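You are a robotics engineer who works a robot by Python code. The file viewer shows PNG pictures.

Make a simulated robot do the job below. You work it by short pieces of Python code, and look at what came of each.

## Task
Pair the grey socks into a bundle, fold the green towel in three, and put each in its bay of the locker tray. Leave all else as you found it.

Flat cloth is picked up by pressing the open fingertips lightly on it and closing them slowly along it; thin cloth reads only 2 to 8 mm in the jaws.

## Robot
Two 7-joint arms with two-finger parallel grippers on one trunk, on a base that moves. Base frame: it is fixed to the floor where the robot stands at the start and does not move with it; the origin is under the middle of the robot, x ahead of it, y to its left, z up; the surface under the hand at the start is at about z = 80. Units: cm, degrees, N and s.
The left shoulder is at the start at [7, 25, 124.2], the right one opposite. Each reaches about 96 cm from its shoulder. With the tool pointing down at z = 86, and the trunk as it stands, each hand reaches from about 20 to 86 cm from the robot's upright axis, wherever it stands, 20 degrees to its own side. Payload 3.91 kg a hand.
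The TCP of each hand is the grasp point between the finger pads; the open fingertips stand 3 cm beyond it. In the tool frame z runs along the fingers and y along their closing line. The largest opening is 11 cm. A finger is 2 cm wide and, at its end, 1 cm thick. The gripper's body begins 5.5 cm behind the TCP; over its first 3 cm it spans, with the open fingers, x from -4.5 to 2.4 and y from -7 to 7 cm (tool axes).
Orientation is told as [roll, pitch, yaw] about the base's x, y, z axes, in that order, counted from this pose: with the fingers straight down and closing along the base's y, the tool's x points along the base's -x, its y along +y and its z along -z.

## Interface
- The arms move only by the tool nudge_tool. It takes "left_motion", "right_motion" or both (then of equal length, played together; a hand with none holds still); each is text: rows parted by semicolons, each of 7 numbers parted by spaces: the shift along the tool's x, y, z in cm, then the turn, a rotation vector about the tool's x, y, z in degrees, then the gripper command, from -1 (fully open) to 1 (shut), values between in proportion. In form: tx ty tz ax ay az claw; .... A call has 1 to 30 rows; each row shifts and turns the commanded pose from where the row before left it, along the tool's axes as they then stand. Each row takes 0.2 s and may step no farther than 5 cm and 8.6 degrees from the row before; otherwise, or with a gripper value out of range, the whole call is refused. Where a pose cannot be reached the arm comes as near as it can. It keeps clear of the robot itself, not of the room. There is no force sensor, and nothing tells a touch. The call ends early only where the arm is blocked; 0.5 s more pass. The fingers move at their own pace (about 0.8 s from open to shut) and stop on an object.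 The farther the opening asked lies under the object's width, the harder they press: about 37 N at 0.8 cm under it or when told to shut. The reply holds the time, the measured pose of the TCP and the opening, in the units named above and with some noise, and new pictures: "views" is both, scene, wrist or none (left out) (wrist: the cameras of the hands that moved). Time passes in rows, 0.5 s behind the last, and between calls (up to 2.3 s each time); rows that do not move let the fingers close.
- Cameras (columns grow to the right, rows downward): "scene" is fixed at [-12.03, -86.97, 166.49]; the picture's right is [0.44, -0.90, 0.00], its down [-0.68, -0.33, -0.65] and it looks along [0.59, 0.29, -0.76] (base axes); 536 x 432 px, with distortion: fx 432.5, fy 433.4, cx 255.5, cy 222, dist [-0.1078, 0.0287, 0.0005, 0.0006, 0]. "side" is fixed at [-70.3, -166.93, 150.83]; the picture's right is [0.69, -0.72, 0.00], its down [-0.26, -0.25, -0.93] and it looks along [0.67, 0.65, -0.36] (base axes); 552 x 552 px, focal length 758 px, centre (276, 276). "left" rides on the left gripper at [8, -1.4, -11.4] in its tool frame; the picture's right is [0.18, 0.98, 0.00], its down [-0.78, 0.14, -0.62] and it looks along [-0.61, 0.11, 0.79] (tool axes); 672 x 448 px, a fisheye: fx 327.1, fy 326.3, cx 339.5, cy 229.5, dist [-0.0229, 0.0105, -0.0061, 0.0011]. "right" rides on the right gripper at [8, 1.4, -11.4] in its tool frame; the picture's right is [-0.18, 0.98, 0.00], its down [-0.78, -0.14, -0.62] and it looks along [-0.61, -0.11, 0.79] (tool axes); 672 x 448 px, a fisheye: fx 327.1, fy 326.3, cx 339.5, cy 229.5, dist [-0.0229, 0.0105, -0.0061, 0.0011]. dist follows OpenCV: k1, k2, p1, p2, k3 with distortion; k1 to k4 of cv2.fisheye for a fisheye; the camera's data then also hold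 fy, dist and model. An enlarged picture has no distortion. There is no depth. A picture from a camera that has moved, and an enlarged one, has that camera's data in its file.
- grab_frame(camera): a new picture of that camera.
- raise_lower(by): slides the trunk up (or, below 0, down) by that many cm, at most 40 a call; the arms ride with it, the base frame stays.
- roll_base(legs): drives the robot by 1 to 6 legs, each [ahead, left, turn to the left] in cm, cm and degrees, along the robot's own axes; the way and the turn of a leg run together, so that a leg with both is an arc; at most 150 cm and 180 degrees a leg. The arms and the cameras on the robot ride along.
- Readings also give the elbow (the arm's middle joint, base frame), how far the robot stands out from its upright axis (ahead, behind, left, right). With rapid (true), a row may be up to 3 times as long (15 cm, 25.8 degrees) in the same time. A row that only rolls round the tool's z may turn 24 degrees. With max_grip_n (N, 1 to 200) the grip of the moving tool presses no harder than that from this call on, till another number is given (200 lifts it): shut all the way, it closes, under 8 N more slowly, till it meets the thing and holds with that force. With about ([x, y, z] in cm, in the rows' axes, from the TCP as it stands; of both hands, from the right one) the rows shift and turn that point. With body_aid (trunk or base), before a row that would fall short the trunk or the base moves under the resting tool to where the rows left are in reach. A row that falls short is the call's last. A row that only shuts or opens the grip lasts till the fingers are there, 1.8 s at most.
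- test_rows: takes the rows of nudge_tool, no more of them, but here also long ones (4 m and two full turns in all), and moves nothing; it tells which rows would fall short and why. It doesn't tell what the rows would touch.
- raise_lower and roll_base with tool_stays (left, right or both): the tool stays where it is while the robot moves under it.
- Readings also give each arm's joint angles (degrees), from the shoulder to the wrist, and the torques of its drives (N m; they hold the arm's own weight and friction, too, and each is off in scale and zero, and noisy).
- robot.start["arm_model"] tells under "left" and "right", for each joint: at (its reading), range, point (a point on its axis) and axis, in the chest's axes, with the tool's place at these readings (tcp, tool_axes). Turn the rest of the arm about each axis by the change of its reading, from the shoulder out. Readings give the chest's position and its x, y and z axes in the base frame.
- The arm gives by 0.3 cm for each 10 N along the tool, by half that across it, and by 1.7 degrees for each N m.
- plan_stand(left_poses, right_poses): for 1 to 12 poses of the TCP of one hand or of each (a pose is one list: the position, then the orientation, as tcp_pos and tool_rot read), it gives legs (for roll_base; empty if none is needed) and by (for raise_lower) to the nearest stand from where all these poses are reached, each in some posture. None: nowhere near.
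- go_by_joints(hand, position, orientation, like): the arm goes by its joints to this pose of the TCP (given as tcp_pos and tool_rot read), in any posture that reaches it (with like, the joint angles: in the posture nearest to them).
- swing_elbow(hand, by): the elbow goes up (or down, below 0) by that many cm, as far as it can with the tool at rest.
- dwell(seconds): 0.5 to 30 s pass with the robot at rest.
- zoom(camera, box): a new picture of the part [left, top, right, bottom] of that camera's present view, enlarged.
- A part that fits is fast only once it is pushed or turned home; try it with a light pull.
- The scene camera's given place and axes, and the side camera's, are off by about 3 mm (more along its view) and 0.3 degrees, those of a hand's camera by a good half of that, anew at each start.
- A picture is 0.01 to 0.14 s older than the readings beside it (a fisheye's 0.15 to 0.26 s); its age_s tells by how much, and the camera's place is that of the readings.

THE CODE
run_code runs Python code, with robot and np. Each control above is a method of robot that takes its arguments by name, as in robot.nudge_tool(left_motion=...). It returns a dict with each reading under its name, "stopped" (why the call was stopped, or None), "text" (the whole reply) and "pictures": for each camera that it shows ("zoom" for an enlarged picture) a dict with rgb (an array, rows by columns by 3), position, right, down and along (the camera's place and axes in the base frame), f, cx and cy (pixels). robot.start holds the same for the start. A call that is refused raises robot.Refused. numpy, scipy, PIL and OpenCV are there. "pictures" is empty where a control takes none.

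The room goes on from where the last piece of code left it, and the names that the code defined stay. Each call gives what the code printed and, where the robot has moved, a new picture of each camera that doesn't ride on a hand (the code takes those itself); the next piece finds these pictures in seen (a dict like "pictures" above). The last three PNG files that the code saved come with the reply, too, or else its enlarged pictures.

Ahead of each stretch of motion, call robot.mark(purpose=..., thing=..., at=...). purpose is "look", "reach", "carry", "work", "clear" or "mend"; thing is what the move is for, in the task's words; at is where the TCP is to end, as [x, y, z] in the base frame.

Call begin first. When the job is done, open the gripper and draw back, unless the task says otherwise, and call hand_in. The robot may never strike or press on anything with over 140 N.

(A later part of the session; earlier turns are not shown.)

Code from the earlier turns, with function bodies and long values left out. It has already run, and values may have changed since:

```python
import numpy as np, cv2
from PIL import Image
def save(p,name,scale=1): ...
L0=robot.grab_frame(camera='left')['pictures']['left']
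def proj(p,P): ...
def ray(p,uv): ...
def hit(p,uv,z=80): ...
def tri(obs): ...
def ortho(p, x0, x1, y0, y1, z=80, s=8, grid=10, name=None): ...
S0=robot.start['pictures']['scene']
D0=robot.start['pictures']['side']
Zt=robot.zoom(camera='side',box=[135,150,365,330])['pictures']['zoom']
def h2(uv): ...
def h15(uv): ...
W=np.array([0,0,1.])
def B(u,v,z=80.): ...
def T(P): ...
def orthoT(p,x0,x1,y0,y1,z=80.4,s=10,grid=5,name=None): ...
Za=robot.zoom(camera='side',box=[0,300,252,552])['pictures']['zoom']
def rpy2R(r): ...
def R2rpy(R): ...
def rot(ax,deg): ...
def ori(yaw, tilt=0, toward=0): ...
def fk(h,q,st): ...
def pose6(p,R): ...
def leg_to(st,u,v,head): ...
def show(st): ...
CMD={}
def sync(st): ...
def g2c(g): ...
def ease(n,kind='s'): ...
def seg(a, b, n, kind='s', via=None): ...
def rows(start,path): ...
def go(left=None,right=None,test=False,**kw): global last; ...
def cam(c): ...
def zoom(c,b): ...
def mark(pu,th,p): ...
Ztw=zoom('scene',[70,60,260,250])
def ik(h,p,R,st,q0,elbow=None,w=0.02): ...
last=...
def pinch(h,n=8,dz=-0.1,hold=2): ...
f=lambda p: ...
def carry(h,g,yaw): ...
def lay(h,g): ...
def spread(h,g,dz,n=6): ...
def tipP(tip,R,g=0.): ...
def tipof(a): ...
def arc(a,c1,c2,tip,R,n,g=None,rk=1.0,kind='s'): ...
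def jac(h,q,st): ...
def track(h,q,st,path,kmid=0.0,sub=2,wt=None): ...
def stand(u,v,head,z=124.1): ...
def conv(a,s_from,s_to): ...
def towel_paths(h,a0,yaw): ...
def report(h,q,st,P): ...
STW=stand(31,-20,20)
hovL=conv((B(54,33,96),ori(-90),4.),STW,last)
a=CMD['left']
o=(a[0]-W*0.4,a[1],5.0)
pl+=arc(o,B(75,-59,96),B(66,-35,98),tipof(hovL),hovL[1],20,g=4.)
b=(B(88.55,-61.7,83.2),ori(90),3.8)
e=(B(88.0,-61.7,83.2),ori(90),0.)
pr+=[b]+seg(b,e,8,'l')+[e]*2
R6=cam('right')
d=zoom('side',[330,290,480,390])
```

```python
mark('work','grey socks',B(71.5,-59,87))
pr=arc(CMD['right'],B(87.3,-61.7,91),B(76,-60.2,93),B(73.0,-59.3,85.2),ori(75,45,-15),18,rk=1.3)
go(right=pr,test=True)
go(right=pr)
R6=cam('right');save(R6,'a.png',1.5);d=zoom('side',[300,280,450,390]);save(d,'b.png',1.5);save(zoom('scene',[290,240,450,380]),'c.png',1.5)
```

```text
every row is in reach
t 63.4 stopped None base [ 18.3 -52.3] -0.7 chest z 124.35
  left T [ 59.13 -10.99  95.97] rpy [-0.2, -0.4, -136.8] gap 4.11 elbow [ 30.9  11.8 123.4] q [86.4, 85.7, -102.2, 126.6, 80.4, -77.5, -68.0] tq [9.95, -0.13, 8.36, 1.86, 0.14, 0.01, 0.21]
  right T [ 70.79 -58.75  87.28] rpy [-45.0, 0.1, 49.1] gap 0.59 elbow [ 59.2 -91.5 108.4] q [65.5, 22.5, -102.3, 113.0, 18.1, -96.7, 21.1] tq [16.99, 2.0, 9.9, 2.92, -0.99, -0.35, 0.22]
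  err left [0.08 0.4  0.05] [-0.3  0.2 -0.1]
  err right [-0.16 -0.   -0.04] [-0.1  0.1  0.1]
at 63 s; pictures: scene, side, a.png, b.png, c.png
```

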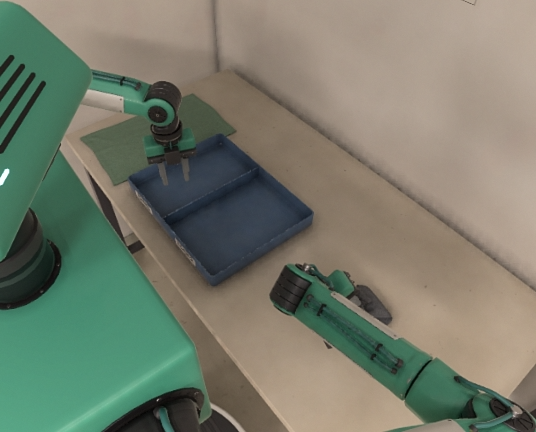

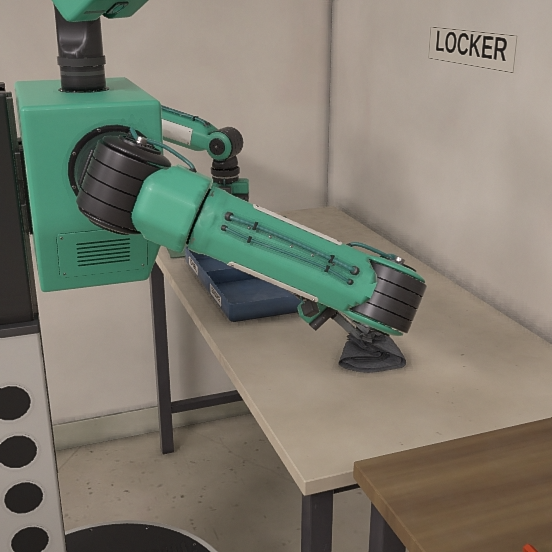

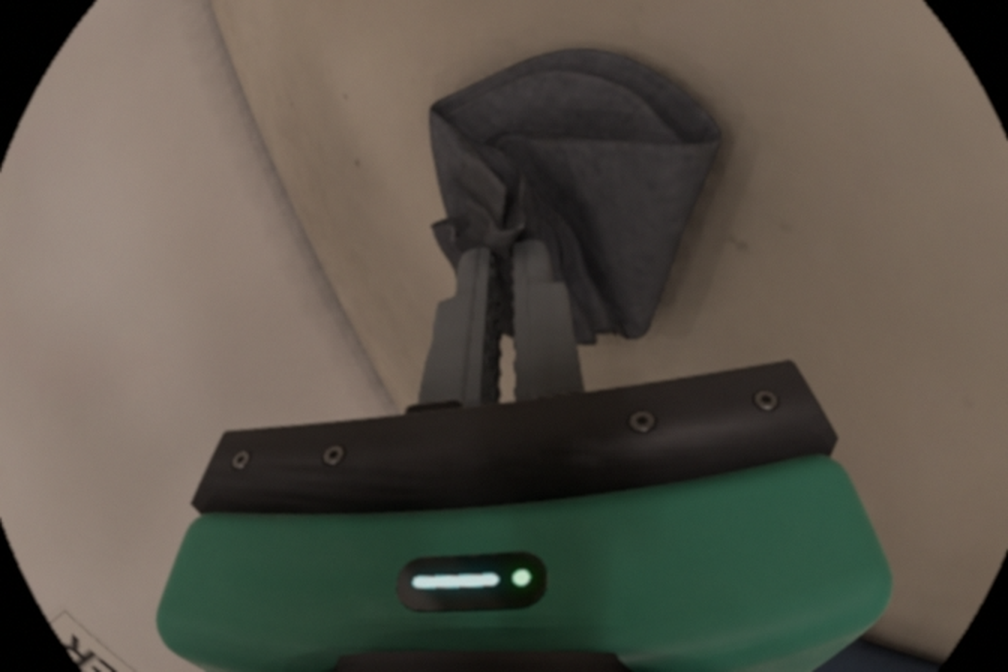

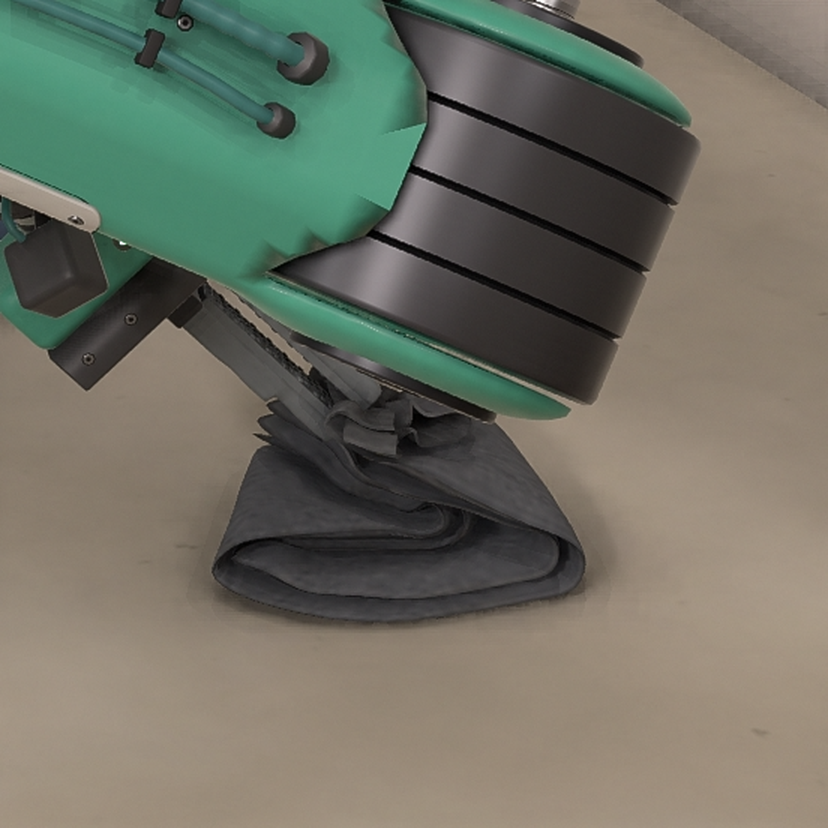

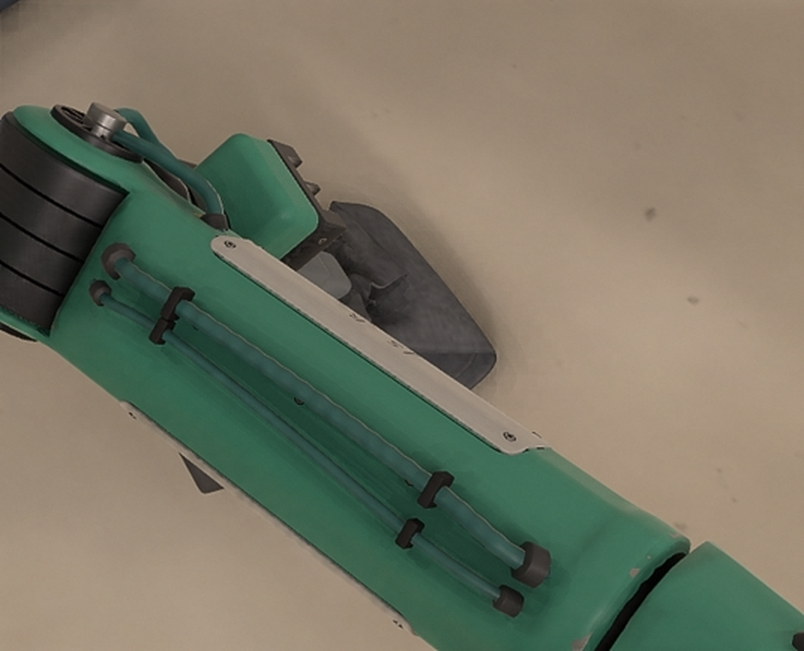

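```python
R=CMD['right'][1]
a=tipP(B(71.6,-58.9,83.2),R,0.);b=tipP(B(71.0,-58.75,83.6),R,2.2);c=tipP(B(67.5,-57.8,83.3),R,2.2)
pr=seg(CMD['right'],a,4)+seg(a,b,3,'l')+seg(b,c,5,'l')
go(right=pr)
R6=cam('right');save(R6,'a.png',1.5);d=zoom('side',[300,280,450,390]);save(d,'b.png',1.5)
```

```text
t 66.2 stopped None base [ 18.3 -52.3] -0.7 chest z 124.35
  left T [ 59.13 -10.99  95.97] rpy [-0.2, -0.4, -136.8] gap 4.11 elbow [ 31.1  12.  123.7] q [86.4, 85.7, -102.2, 126.6, 80.4, -77.5, -68.0] tq [10.22, -0.32, 8.6, 1.68, 0.13, 0.04, 0.19]
  right T [ 65.39 -57.04  85.53] rpy [-45.1, 0.1, 48.9] gap 2.17 elbow [ 58.5 -89.6 105.4] q [61.6, 19.6, -105.1, 116.3, 14.5, -102.7, 25.7] tq [15.36, 1.27, 9.5, 3.55, -0.91, -0.53, 0.19]
  err left [0.08 0.4  0.05] [-0.3  0.2 -0.1]
  err right [-0.06  0.21  0.11] [-0.1 -0.  -0.1]
at 66 s; pictures: scene, side, a.png, b.png
```

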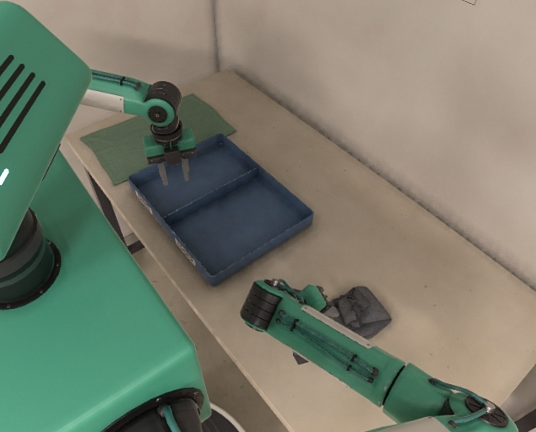

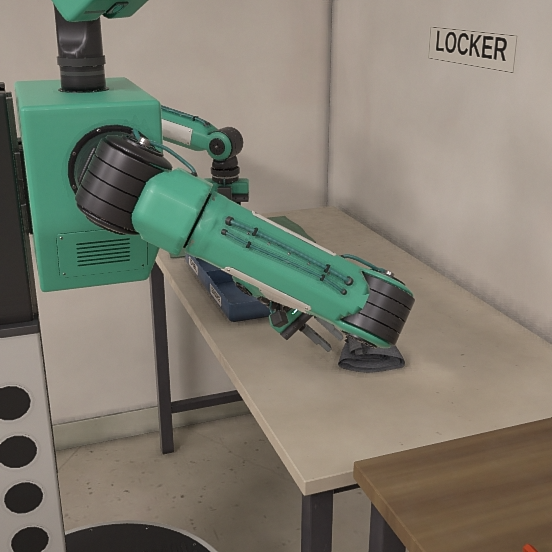

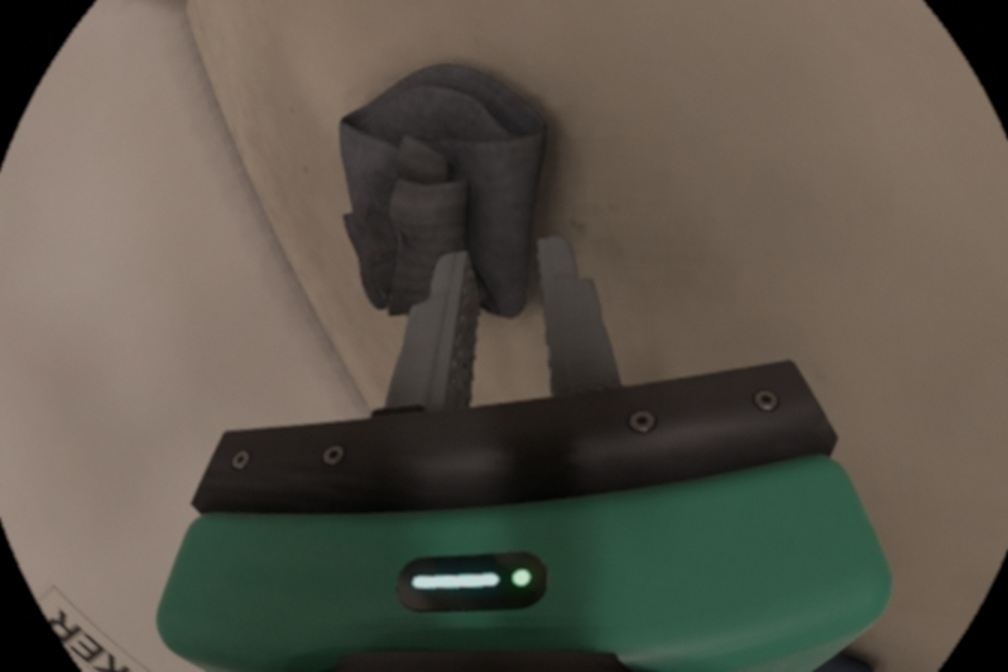

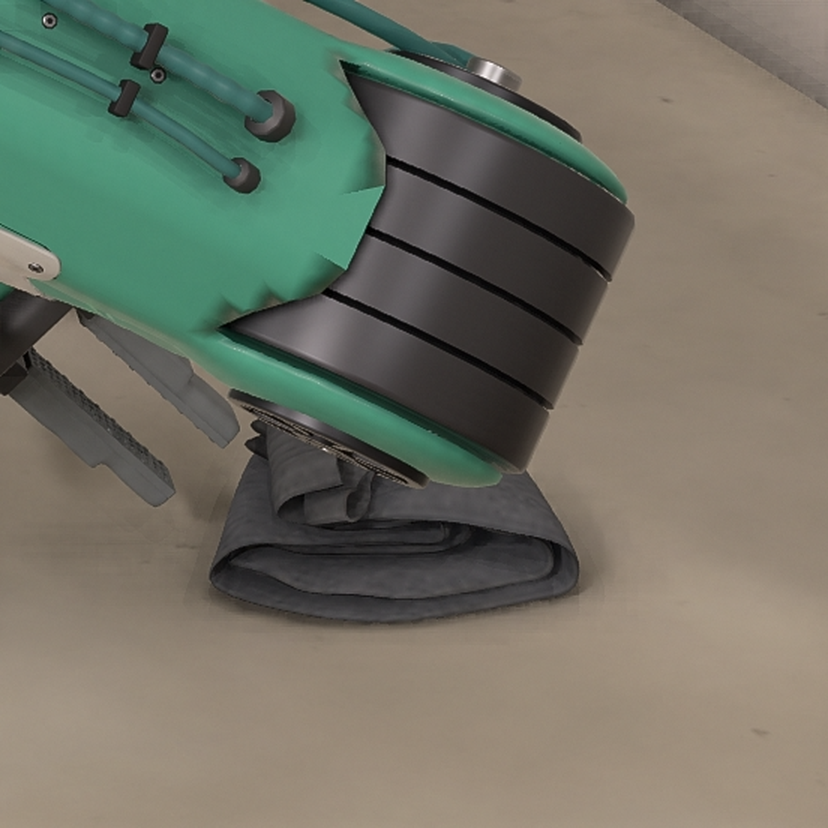

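```python
hovR=conv((B(55,12,96),ori(90),4.),STW,last);print(T(hovR[0]),R2rpy(hovR[1]))
mark('clear','grey socks',hovR[0])
pr=arc(CMD['right'],B(65,-57,91),B(58,-42,94),tipof(hovR),hovR[1],13,g=4.)
go(right=pr,test=True)
print(track('right',last['right_joint angles'],last,pr)[-1])
go(right=pr)
d=zoom('side',[320,300,430,390]);save(d,'b.png',1.5);Zbun=zoom('scene',[300,260,420,360]);save(Zbun,'c.png',1.5)
```

```text
[ 52.38520041 -30.96612427  96.12341513] [ 0.12144455  0.13651837 43.28134933]
every row is in reach
(array([  54.74357611,  -14.72726519,  -78.1814339 ,   95.86457949,
         55.93587074, -111.33754952,   30.28868502]), array([ 56.56194931, -65.61691636, 102.72441661]))
t 69.3 stopped None base [ 18.3 -52.3] -0.7 chest z 124.14
  left T [ 59.13 -10.98  95.97] rpy [-0.2, -0.4, -136.8] gap 4.11 elbow [ 31.2  12.  123.5] q [86.5, 85.6, -102.1, 126.8, 80.4, -77.7, -67.8] tq [9.97, -0.26, 8.27, 1.13, 0.16, 0.01, 0.24]
  right T [ 52.35 -30.76  96.13] rpy [0.2, 0.3, 43.3] gap 3.93 elbow [ 61.2 -66.7 111. ] q [69.7, -13.8, -88.7, 95.7, 71.1, -97.9, 38.0] tq [15.58, -2.94, 11.43, 2.15, -0.27, -0.19, 0.19]
  err left [0.07 0.41 0.05] [-0.3  0.2 -0.1]
  err right [-0.03  0.2   0.01] [-0.1  0.2  0. ]
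at 69 s; pictures: scene, side, b.png, c.png
```

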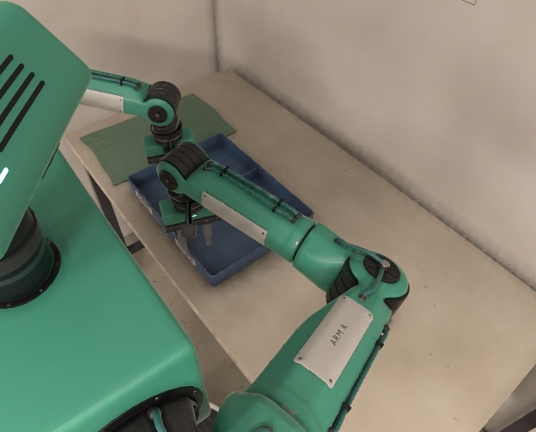

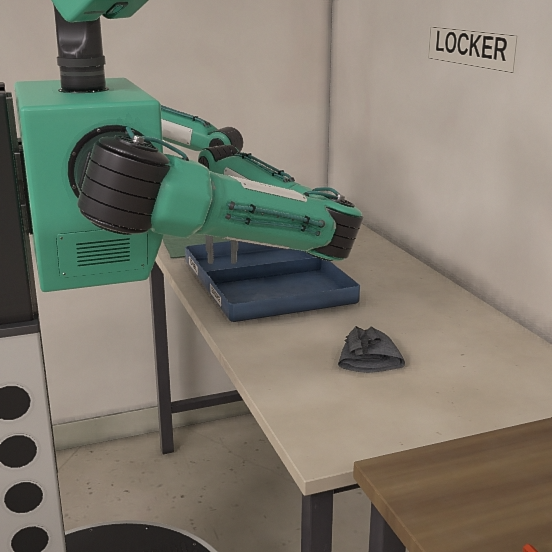

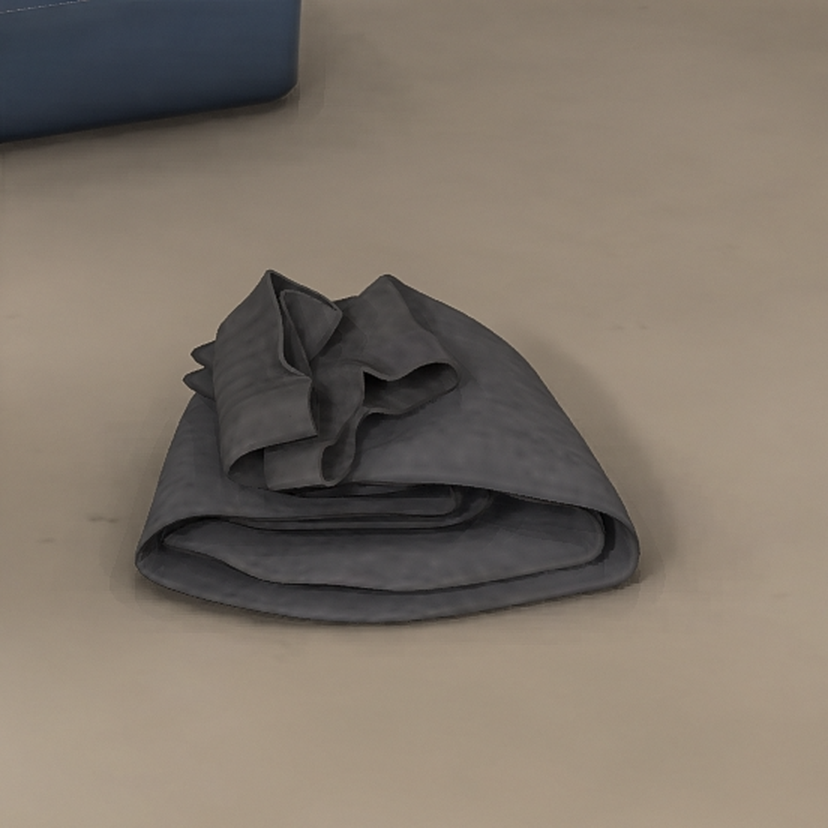

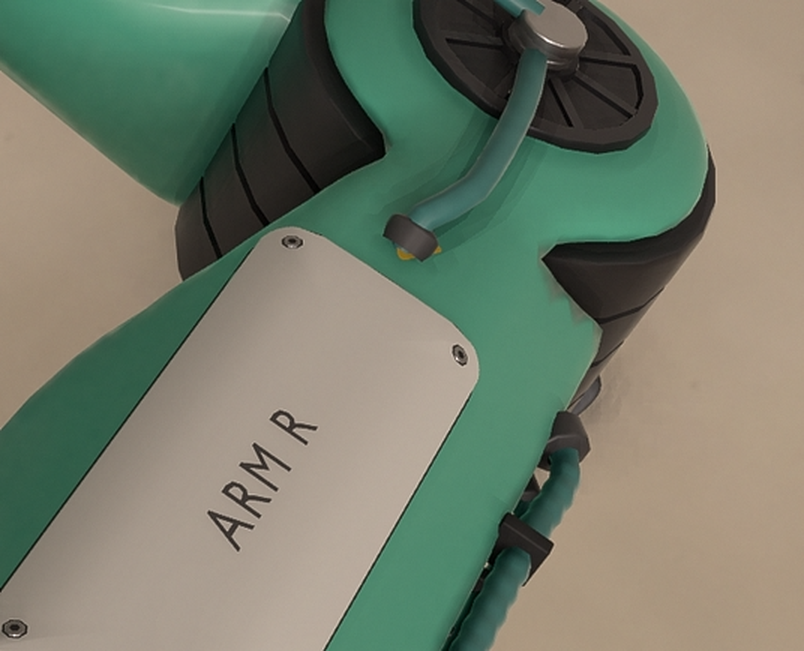

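```python
def towel_paths(h,a0,yaw):
    v={'left':33.8,'right':15.4}[h];P={};a=a0
    def add(k,p):
        nonlocal a;P[k]=p;a=p[-1]
    add('near',seg(a,tipP(B(51.6,v,80.3),ori(yaw)),8))
    add('fold1',arc(a,B(57,v,94.5),B(69,v,94.5),B(74.3,v,81),ori(yaw),16))
    add('far',arc(a,B(80,v,88),B(90,v,88),B(90.3,v-1,80.3),ori(yaw),10))
    add('fold2',arc(a,B(85,v,95),B(72,v,95),B(66,v,82),ori(yaw),16))
    add('end',arc(a,B(62,v,88),B(71,v,88),B(71,v,81),ori(yaw),10))
    return P
def swing(h,q,st,pose,ez):
    q=np.array(q,float)
    for it in range(300):
        J,x,X,el=jac(h,q,st)
        if el[2]<ez:break
        n=np.linalg.svd(J)[2][-1]
        if jac(h,q+n*.5,st)[3][2]>el[2]:n=-n
        q=track(h,q+n*1.,st,[pose])[-1][0]
    return q
for S in [(31,-20,20),(31,-18,20),(29,-17,18)]:
    st=stand(*S);print(S)
    hl=conv(CMD['left'],last,st);hr=conv(CMD['right'],last,st)
    for ez in(110,105):
        q=swing('left',last['left_joint angles'],st,hl,ez);print('  ez',ez,q.round(0),T(jac('left',q,st)[3]).round(0))
        report('left',q,st,towel_paths('left',hl,-90))
    report('right',last['right_joint angles'],st,towel_paths('right',hr,90))
```

```text
(31, -20, 20)
  ez 110 [   5.   69.  -10.  127.   71. -100.  -72.] [ 19.  42. 110.]
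    left near margin 17 j6 elbow end [ 15.  40. 107.] vmax 42 zmin 107 j4 120 j6 -84
    left fold1 margin 7 j6 elbow end [38. 36. 99.] vmax 41 zmin 99 j4 89 j6 -99
    left far margin 12 j6 elbow end [ 53.  29. 103.] vmax 36 zmin 99 j4 53 j6 -92
    left fold2 margin 5 j6 elbow end [ 29.  38. 100.] vmax 38 zmin 100 j4 104 j6 -99
    left end margin 11 j6 elbow end [34. 36. 99.] vmax 39 zmin 99 j4 95 j6 -99
  ez 105 [   3.   61.   -3.  127.   67. -107.  -75.] [ 20.  40. 105.]
    left near margin 9 j6 elbow end [ 15.  37. 103.] vmax 40 zmin 103 j4 120 j6 -91
    left fold1 margin 4 j6 elbow end [38. 34. 97.] vmax 39 zmin 97 j4 89 j6 -101
    left far margin 11 j6 elbow end [ 54.  28. 102.] vmax 34 zmin 98 j4 53 j6 -93
    left fold2 margin 2 j6 elbow end [30. 36. 98.] vmax 37 zmin 98 j4 104 j6 -102
    left end margin 8 j6 elbow end [34. 35. 97.] vmax 37 zmin 97 j4 95 j6 -101
    right near margin 4 j2 elbow end [ 71. -16. 105.] vmax -16 zmin 105 j4 82 j6 -87
    right fold1 margin 5 j2 elbow end [ 77. -21. 109.] vmax -16 zmin 106 j4 66 j6 -83
    right far margin 11 j2 elbow end [ 76. -19. 111.] vmax -19 zmin 109 j4 36 j6 -78
    right fold2 margin 12 j2 elbow end [ 76. -20. 108.] vmax -19 zmin 108 j4 76 j6 -85
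    right end margin 12 j2 elbow end [ 76. -21. 108.] vmax -20 zmin 108 j4 70 j6 -83
(31, -18, 20)
  ez 110 [   5.   69.  -10.  127.   71. -100.  -72.] [ 19.  44. 110.]
    left near margin 17 j6 elbow end [ 16.  42. 107.] vmax 44 zmin 107 j4 122 j6 -85
    left fold1 margin 6 j6 elbow end [38. 37. 98.] vmax 42 zmin 98 j4 92 j6 -99
    left far margin 12 j6 elbow end [ 53.  30. 102.] vmax 37 zmin 99 j4 55 j6 -93
    left fold2 margin 4 j6 elbow end [30. 39. 99.] vmax 39 zmin 99 j4 106 j6 -99
    left end margin 10 j6 elbow end [34. 38. 98.] vmax 40 zmin 98 j4 97 j6 -100
  ez 105 [   3.   61.   -3.  127.   67. -107.  -75.] [ 20.  42. 105.]
    left near margin 9 j6 elbow end [ 15.  39. 102.] vmax 42 zmin 102 j4 122 j6 -92
    left fold1 margin 3 j6 elbow end [38. 36. 97.] vmax 40 zmin 97 j4 92 j6 -102
    left far margin 10 j6 elbow end [ 53.  30. 101.] vmax 36 zmin 97 j4 55 j6 -94
    left fold2 margin 2 j6 elbow end [30. 38. 97.] vmax 38 zmin 97 j4 106 j6 -102
    left end margin 7 j6 elbow end [35. 36. 97.] vmax 39 zmin 97 j4 97 j6 -102
    right near margin 7 j2 elbow end [ 72. -15. 105.] vmax -15 zmin 105 j4 86 j6 -87
    right fold1 margin 7 j2 elbow end [ 78. -21. 108.] vmax -16 zmin 106 j4 71 j6 -83
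    right far margin 15 j2 elbow end [ 78. -20. 110.] vmax -20 zmin 109 j4 44 j6 -78
    right fold2 margin 15 j2 elbow end [ 77. -20. 108.] vmax -20 zmin 108 j4 80 j6 -85
    right end margin 15 j2 elbow end [ 77. -21. 108.] vmax -20 zmin 108 j4 75 j6 -83
(29, -17, 18)
  ez 110 [   5.   69.  -10.  127.   71. -100.  -72.] [ 19.  45. 110.]
    left near margin 17 j6 elbow end [ 16.  43. 106.] vmax 45 zmin 106 j4 122 j6 -86
    left fold1 margin 6 j6 elbow end [38. 38. 98.] vmax 44 zmin 98 j4 91 j6 -99
    left far margin 12 j6 elbow end [ 53.  31. 102.] vmax 38 zmin 99 j4 53 j6 -92
    left fold2 margin 4 j6 elbow end [30. 40. 99.] vmax 40 zmin 99 j4 105 j6 -99
    left end margin 10 j6 elbow end [35. 39. 98.] vmax 41 zmin 98 j4 96 j6 -99
  ez 105 [   3.   61.   -3.  127.   67. -107.  -75.] [ 20.  43. 105.]
    left near margin 9 j6 elbow end [ 15.  40. 102.] vmax 43 zmin 102 j4 122 j6 -93
    left fold1 margin 3 j6 elbow end [38. 37. 97.] vmax 42 zmin 97 j4 91 j6 -101
    left far margin 10 j6 elbow end [ 53.  30. 102.] vmax 37 zmin 97 j4 53 j6 -93
    left fold2 margin 2 j6 elbow end [30. 39. 97.] vmax 39 zmin 97 j4 105 j6 -103
    left end margin 7 j6 elbow end [35. 37. 97.] vmax 40 zmin 97 j4 96 j6 -102
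    right near margin 7 j2 elbow end [ 70. -16. 105.] vmax -16 zmin 105 j4 87 j6 -87
    right fold1 margin 8 j2 elbow end [ 76. -21. 109.] vmax -16 zmin 106 j4 69 j6 -82
    right far margin 12 j2 elbow end [ 75. -18. 111.] vmax -18 zmin 109 j4 37 j6 -78
    right fold2 margin 13 j2 elbow end [ 75. -20. 108.] vmax -19 zmin 108 j4 79 j6 -85
    right end margin 15 j2 elbow end [ 75. -21. 108.] vmax -20 zmin 108 j4 73 j6 -83
at 69 s; pictures: none, as the robot has not moved
```

```python
mark('reach','green towel',B(51.6,33.6,83.3))
last=robot.swing_elbow(hand='left',by=-17);show(last)
print('elbow at new stand',T(conv((np.array(last['left_elbow']),np.eye(3),0),last,STW)[0]))
ev=T(conv((np.array(last['left_elbow']),np.eye(3),0),last,STW)[0])[1]
if ev<42:
    old=last;lg=leg_to(last,31,-20.3,20);print(lg)
    last=robot.roll_base(legs=[lg]);show(last);print(last['stands out'])
    for h in('left','right'):
        CMD[h]=list(conv(CMD[h],old,last));print(h,T(np.array(last[h+'_tcp_pos'])-CMD[h][0]).round(2))
    L7=cam('left');R7=cam('right');save(L7,'a.png',1.5);save(R7,'b.png',1.5)
    Image.fromarray(np.hstack([orthoT(L7,42,100,0,50,z=80.3,s=12),orthoT(R7,42,100,0,50,z=80.3,s=12)])).save('c.png')
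```

```text
t 72.9 stopped None base [ 18.3 -52.3] -0.7 chest z 124.1
  left T [ 61.05 -13.92  96.47] rpy [0.5, 0.3, -142.3] gap 4.11 elbow [ 32.6  10.  113.2] q [22.6, 73.3, -29.3, 126.7, 73.6, -94.2, -72.2] tq [26.43, 20.92, -4.28, 1.97, 0.76, 1.48, 0.34]
  right T [ 52.48 -30.81  96.12] rpy [0.2, 0.3, 43.2] gap 3.93 elbow [ 61.1 -66.6 111. ] q [69.7, -13.7, -88.6, 95.8, 71.0, -98.0, 38.0] tq [15.92, -3.37, 11.13, 2.26, -0.32, -0.24, 0.25]
elbow at new stand [ 21.86668743  43.2081351  113.394768  ]
at 73 s; pictures: scene, side
```

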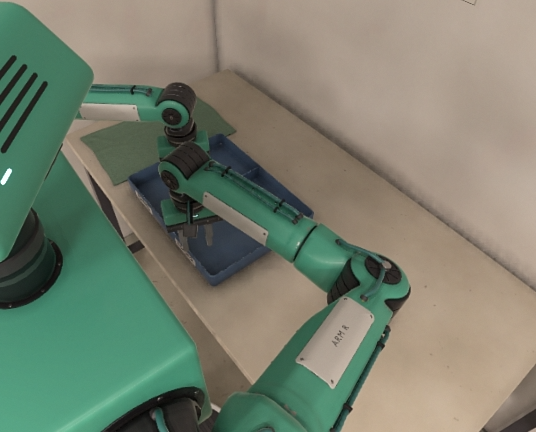

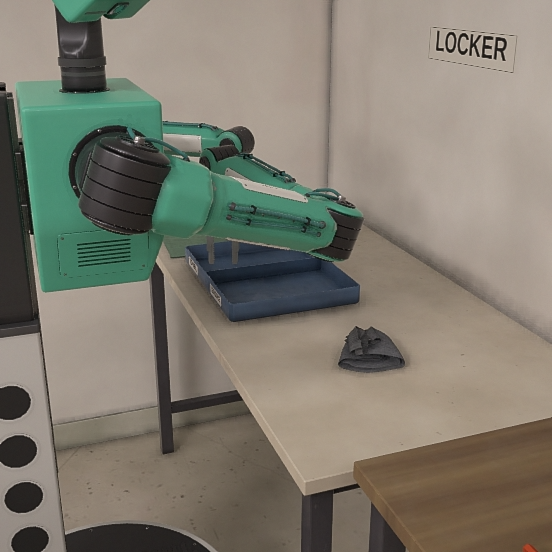

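```python
print(last['text'])
r=robot.grab_frame(camera='left');print(r['text'][:1500]);print(r.keys())
save(r['pictures']['left'],'a.png',1.5)
print(T(r['pictures']['left']['position']))
```

```text
time_s: 72.9
left_tcp_pos: [48.77, -39.27, 96.47]
left_tool_rot: [0.5, 0.3, -142.3]
left_finger_gap: 4.11
left_joint angles: [22.6, 73.3, -29.3, 126.7, 73.6, -94.2, -72.2]
left_joint torques: [26.43, 20.92, -4.28, 1.97, 0.76, 1.48, 0.34]
left_elbow: [33.72, -5.3, 113.22]
right_tcp_pos: [33.66, -50.7, 96.12]
right_tool_rot: [0.2, 0.3, 43.2]
right_finger_gap: 3.93
right_joint angles: [69.7, -13.7, -88.6, 95.8, 71.0, -98.0, 38.0]
right_joint torques: [15.92, -3.37, 11.13, 2.26, -0.32, -0.24, 0.25]
right_elbow: [25.69, -86.6, 110.97]
trunk travel left (down, up): [-67.7, 26.3]
robot x, y, heading: [-6.46, -55.0, -26.7]
stands out: [51.3, 29.0, 71.6, 31.9]
chest position: [-6.0, -55.27, 124.1]
chest axes: [[0.8931, -0.4499, -0.004], [0.4499, 0.8931, -0.002], [0.0044, 0.0, 1.0]]
taken
dict_keys(['stopped', 'text', 'taken', 'pictures'])
[ 63.25430566  -6.16508032 107.73      ]
at 73 s; pictures: a.png
```

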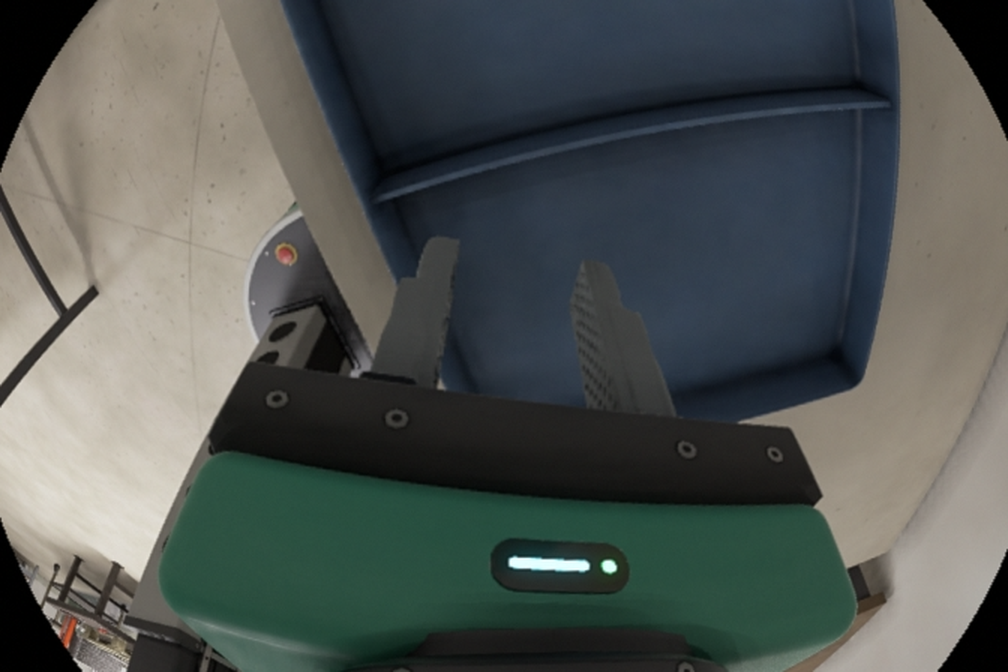

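```python
last=robot.dwell(seconds=0.5);show(last)
print('elbow at new stand',T(conv((np.array(last['left_elbow']),np.eye(3),0),last,STW)[0]))
print(T(np.array(last['left_tcp_pos'])-CMD['left'][0]))
```

```text
t 73.4 stopped None base [ 18.3 -52.3] -0.7 chest z 124.11
  left T [ 59.18 -10.98  95.86] rpy [-0.3, -0.3, -136.7] gap 4.11 elbow [ 28.6   8.8 108. ] q [1.7, 65.9, -3.6, 126.6, 69.6, -102.9, -74.5] tq [8.58, 16.25, 8.38, 3.51, 0.03, -0.09, 0.24]
  right T [ 52.29 -30.88  96.2 ] rpy [0.2, 0.3, 43.3] gap 3.93 elbow [ 61.1 -66.6 111. ] q [69.7, -13.7, -88.6, 95.8, 71.0, -98.0, 37.9] tq [15.75, -2.91, 11.08, 1.72, -0.34, -0.12, 0.19]
elbow at new stand [ 18.74022448  40.66371232 108.160374  ]
[ 0.12832336  0.41599744 -0.06447769]
at 73 s; pictures: scene, side
```

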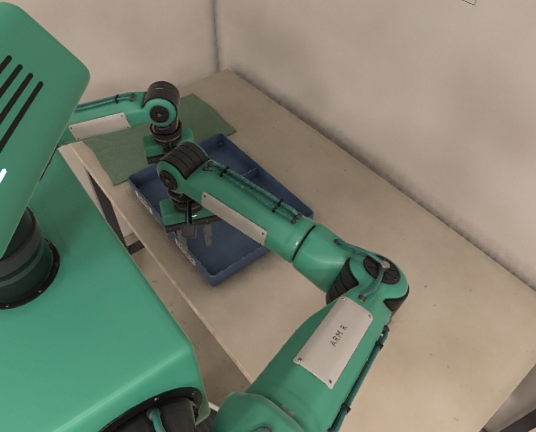

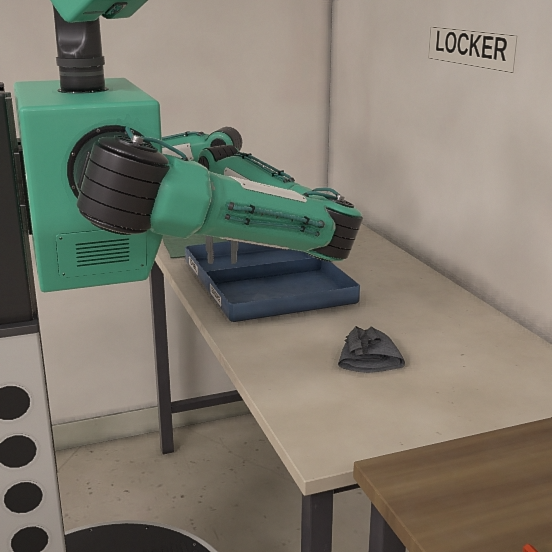

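```python
def inter2(o):
    A=[];b=[]
    for p,uv in o:
        d=T(ray(p,uv))[:2];n=np.array([-d[1],d[0]]);n/=np.linalg.norm(n);A.append(n);b.append(n@T(p['position'])[:2])
    return np.linalg.lstsq(np.array(A),np.array(b),rcond=None)[0]
print(inter2([(D0,(330,100)),(S0,(216,30))]),inter2([(Zt,h2((926,300))),(Ztw,h15((587,30)))]))
for uv in[(745,2),(640,118)]: print([T(hit(L0,h15(uv),z)).round(1) for z in(0,10)])
for uv in[(200,409),(500,352)]: print([T(hit(Za,h15(uv),z)).round(1) for z in(8,10)])
for uv in[(350,463),(510,432)]: print(T(hit(Za,h15(uv),0)).round(1))
for S in [(31,-20.5,20),(31,-20.5,22),(32,-21,23)]:
    st=stand(*S);print(S)
    hl=conv(CMD['left'],last,st);hr=conv(CMD['right'],last,st)
    report('left',last['left_joint angles'],st,towel_paths('left',hl,-90))
    report('right',last['right_joint angles'],st,towel_paths('right',hr,90))
```

```text
[116.38706828  56.65647408] [116.93932928  57.85366816]
[array([ 5.2, 55.7,  0. ]), array([ 8.8, 52.4, 10. ])]
[array([44.9, 56. ,  0. ]), array([45. , 52.7, 10. ])]
[array([17.7, 56.3,  8. ]), array([17.6, 53. , 10. ])]
[array([49.6, 56.8,  8. ]), array([49.1, 53.4, 10. ])]
[32.2 53.1  0. ]
[49.5 53.2  0. ]
(31, -20.5, 20)
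    left near margin 13 j6 elbow end [ 15.  38. 105.] vmax 40 zmin 105 j4 119 j6 -88
    left fold1 margin 6 j6 elbow end [38. 35. 98.] vmax 39 zmin 98 j4 89 j6 -100
    left far margin 12 j6 elbow end [ 54.  28. 102.] vmax 35 zmin 99 j4 52 j6 -92
    left fold2 margin 4 j6 elbow end [29. 37. 99.] vmax 37 zmin 99 j4 103 j6 -100
    left end margin 10 j6 elbow end [34. 35. 98.] vmax 37 zmin 98 j4 95 j6 -100
    right near margin 3 j2 elbow end [ 71. -16. 105.] vmax -16 zmin 105 j4 81 j6 -87
    right fold1 margin 4 j2 elbow end [ 76. -21. 109.] vmax -16 zmin 106 j4 65 j6 -83
    right far margin 9 j2 elbow end [ 76. -19. 111.] vmax -19 zmin 109 j4 34 j6 -78
    right fold2 margin 11 j2 elbow end [ 75. -20. 108.] vmax -19 zmin 108 j4 75 j6 -85
    right end margin 11 j2 elbow end [ 76. -21. 108.] vmax -20 zmin 108 j4 69 j6 -83
(31, -20.5, 22)
    left near margin 12 j6 elbow end [ 15.  37. 104.] vmax 40 zmin 104 j4 118 j6 -90
    left fold1 margin 5 j6 elbow end [38. 34. 98.] vmax 39 zmin 98 j4 87 j6 -100
    left far margin 12 j6 elbow end [ 54.  27. 103.] vmax 34 zmin 98 j4 49 j6 -91
    left fold2 margin 4 j6 elbow end [29. 36. 98.] vmax 36 zmin 98 j4 102 j6 -101
    left end margin 9 j6 elbow end [34. 35. 98.] vmax 37 zmin 98 j4 93 j6 -100
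    right near margin 5 j2 elbow end [ 71. -16. 105.] vmax -16 zmin 105 j4 82 j6 -87
    right fold1 margin 6 j2 elbow end [ 77. -21. 108.] vmax -16 zmin 106 j4 67 j6 -83
    right far margin 13 j2 elbow end [ 77. -19. 111.] vmax -19 zmin 109 j4 39 j6 -78
    right fold2 margin 14 j2 elbow end [ 76. -20. 108.] vmax -20 zmin 108 j4 76 j6 -85
    right end margin 14 j2 elbow end [ 77. -21. 108.] vmax -20 zmin 108 j4 71 j6 -83
(32, -21, 23)
    left near margin 12 j6 elbow end [ 15.  37. 104.] vmax 39 zmin 104 j4 118 j6 -89
    left fold1 margin 5 j6 elbow end [38. 34. 98.] vmax 38 zmin 98 j4 88 j6 -100
    left far margin 12 j6 elbow end [ 54.  27. 103.] vmax 34 zmin 98 j4 50 j6 -92
    left fold2 margin 3 j6 elbow end [29. 35. 98.] vmax 36 zmin 98 j4 102 j6 -101
    left end margin 9 j6 elbow end [34. 34. 98.] vmax 36 zmin 98 j4 93 j6 -100
    right near margin 5 j2 elbow end [ 72. -15. 105.] vmax -15 zmin 105 j4 82 j6 -87
    right fold1 margin 5 j2 elbow end [ 78. -21. 108.] vmax -16 zmin 106 j4 68 j6 -83
    right far margin 15 j2 elbow end [ 79. -20. 110.] vmax -20 zmin 109 j4 42 j6 -78
    right fold2 margin 14 j2 elbow end [ 77. -20. 108.] vmax -20 zmin 108 j4 77 j6 -85
    right end margin 14 j2 elbow end [ 78. -21. 108.] vmax -19 zmin 108 j4 72 j6 -83
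at 73 s; pictures: none, as the robot has not moved
```

```python
CMD['left'][0]=CMD['left'][0]+B(0.08,0.41,0.0);CMD['right'][0]=CMD['right'][0]+B(-0.03,0.12,0.0)
old=last;lg=leg_to(last,31,-19.7,22);print(lg)
mark('reach','green towel',B(51.6,33.6,83.3))
last=robot.roll_base(legs=[lg]);show(last);print(last['stands out'])
for h in('left','right'):
    CMD[h]=list(conv(CMD[h],old,last));print(h,T(np.array(last[h+'_tcp_pos'])-CMD[h][0]).round(2))
L7=cam('left');R7=cam('right');save(L7,'a.png',1.5);save(R7,'b.png',1.5)
Image.fromarray(np.hstack([orthoT(L7,42,100,0,50,z=80.3,s=12),orthoT(R7,42,100,0,50,z=80.3,s=12)])).save('c.png')
```

```text
[18.6, 29.8, 22.7]
t 76.3 stopped None base [ 31.4 -20. ] 21.9 chest z 124.04
  left T [52.79 34.07 95.97] rpy [-0.3, -0.3, -114.0] gap 4.11 elbow [ 17.1  40.8 107.6] q [1.8, 66.0, -3.8, 126.7, 69.5, -102.8, -74.4] tq [9.79, 17.5, 8.45, 3.28, 0.07, 0.04, 0.1]
  right T [54.22 13.2  96.18] rpy [0.2, 0.4, 66.0] gap 3.93 elbow [ 76.4 -16.1 110.9] q [69.7, -13.7, -88.6, 95.8, 71.0, -98.0, 38.0] tq [15.69, -2.85, 10.97, 1.84, -0.41, -0.12, 0.19]
[51.2, 29.0, 70.4, 31.9]
left [-0.07 -0.12  0.11]
right [-0.05 -0.05  0.12]
at 76 s; pictures: scene, side, a.png, b.png, c.png
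```

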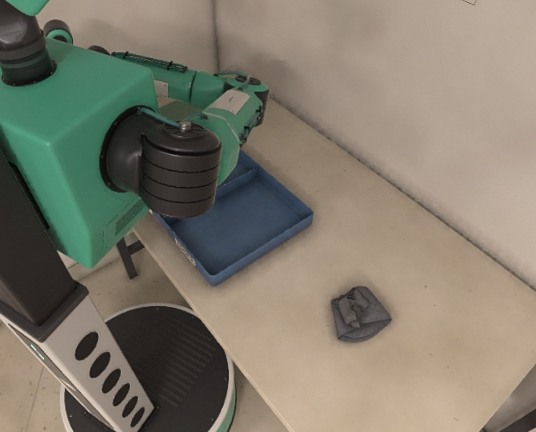

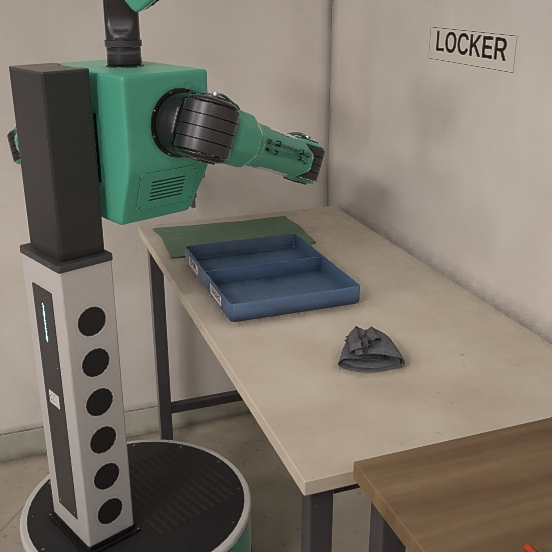

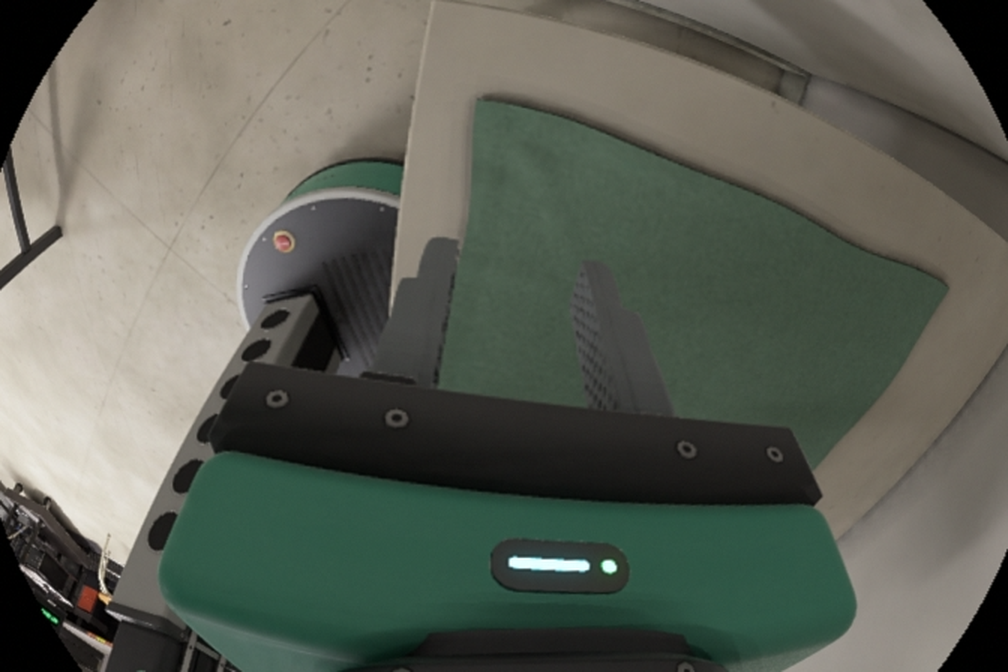

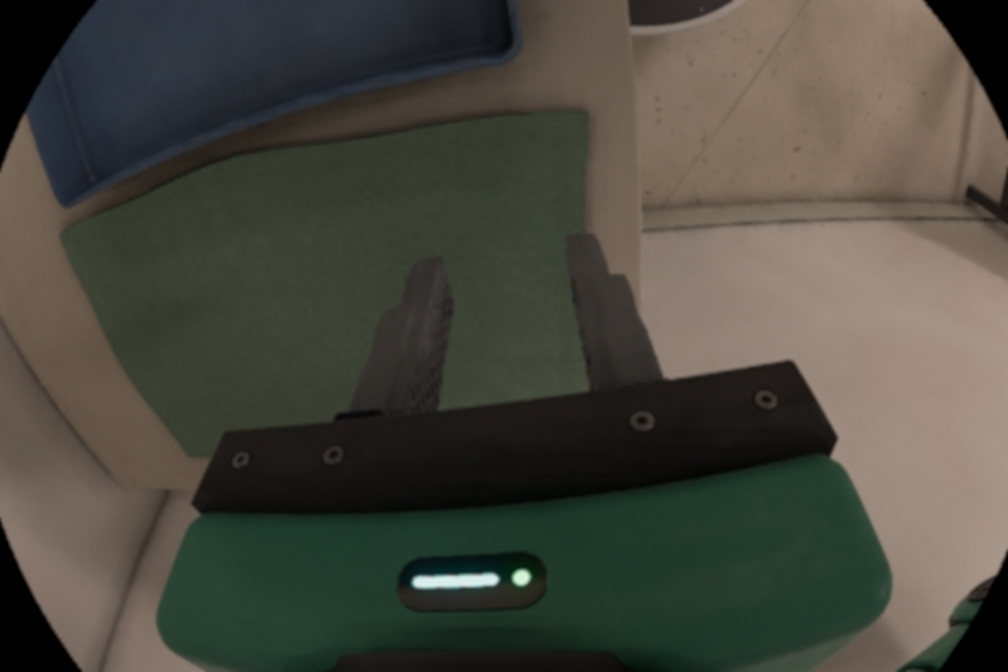

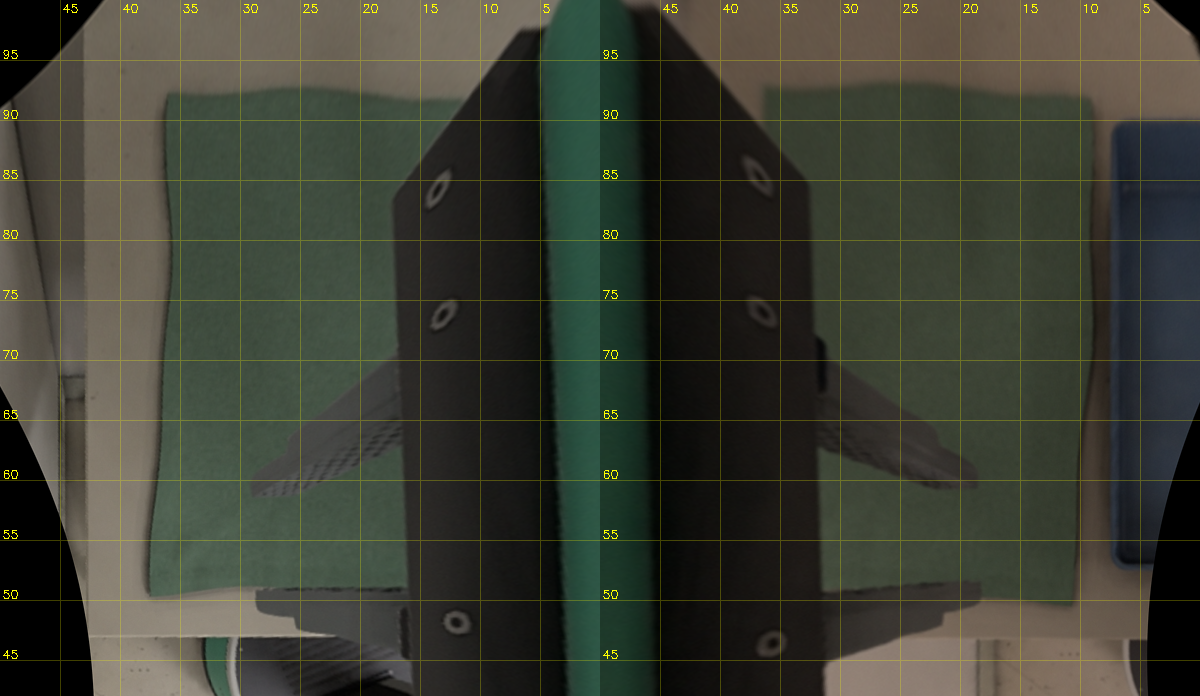

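```python
pl=seg(CMD['left'],(B(52.7,33.5,83.2),ori(-91),2.8),8,via=B(52.7,33.5,90))
pr=seg(CMD['right'],(B(51.9,14.7,83.2),ori(89),2.8),8,via=B(51.9,14.7,90))
go(pl,pr,test=True)
go(pl,pr)
L8=cam('left');R8=cam('right');save(L8,'a.png',1.5);save(R8,'b.png',1.5)
Image.fromarray(np.hstack([orthoT(L8,44,64,24,44,z=80.3,s=25,grid=2),orthoT(R8,44,64,4,24,z=80.3,s=25,grid=2)])).save('c.png')
```

```text
every row is in reach
t 78.8 stopped None base [ 31.4 -20.1] 21.9 chest z 124.01
  left T [52.58 33.41 83.43] rpy [0.2, -0.1, -117.0] gap 2.58 elbow [ 15.6  38.2 104.3] q [-4.8, 61.3, -14.0, 119.7, 55.8, -88.8, -80.5] tq [7.44, 15.57, 7.24, 4.02, 0.13, -0.1, 0.14]
  right T [51.73 14.7  83.35] rpy [-0.3, 0.4, 63.0] gap 2.58 elbow [ 72.4 -16.1 104.8] q [59.9, -16.2, -99.2, 85.9, 61.0, -88.3, 38.2] tq [13.8, -6.05, 9.36, 2.57, -0.38, 0.01, 0.22]
  err left [-0.12 -0.09  0.23] [-0.2 -0.1  0. ]
  err right [-0.17 -0.    0.15] [-0.5 -0.1  0. ]
at 79 s; pictures: scene, side, a.png, b.png, c.png
```

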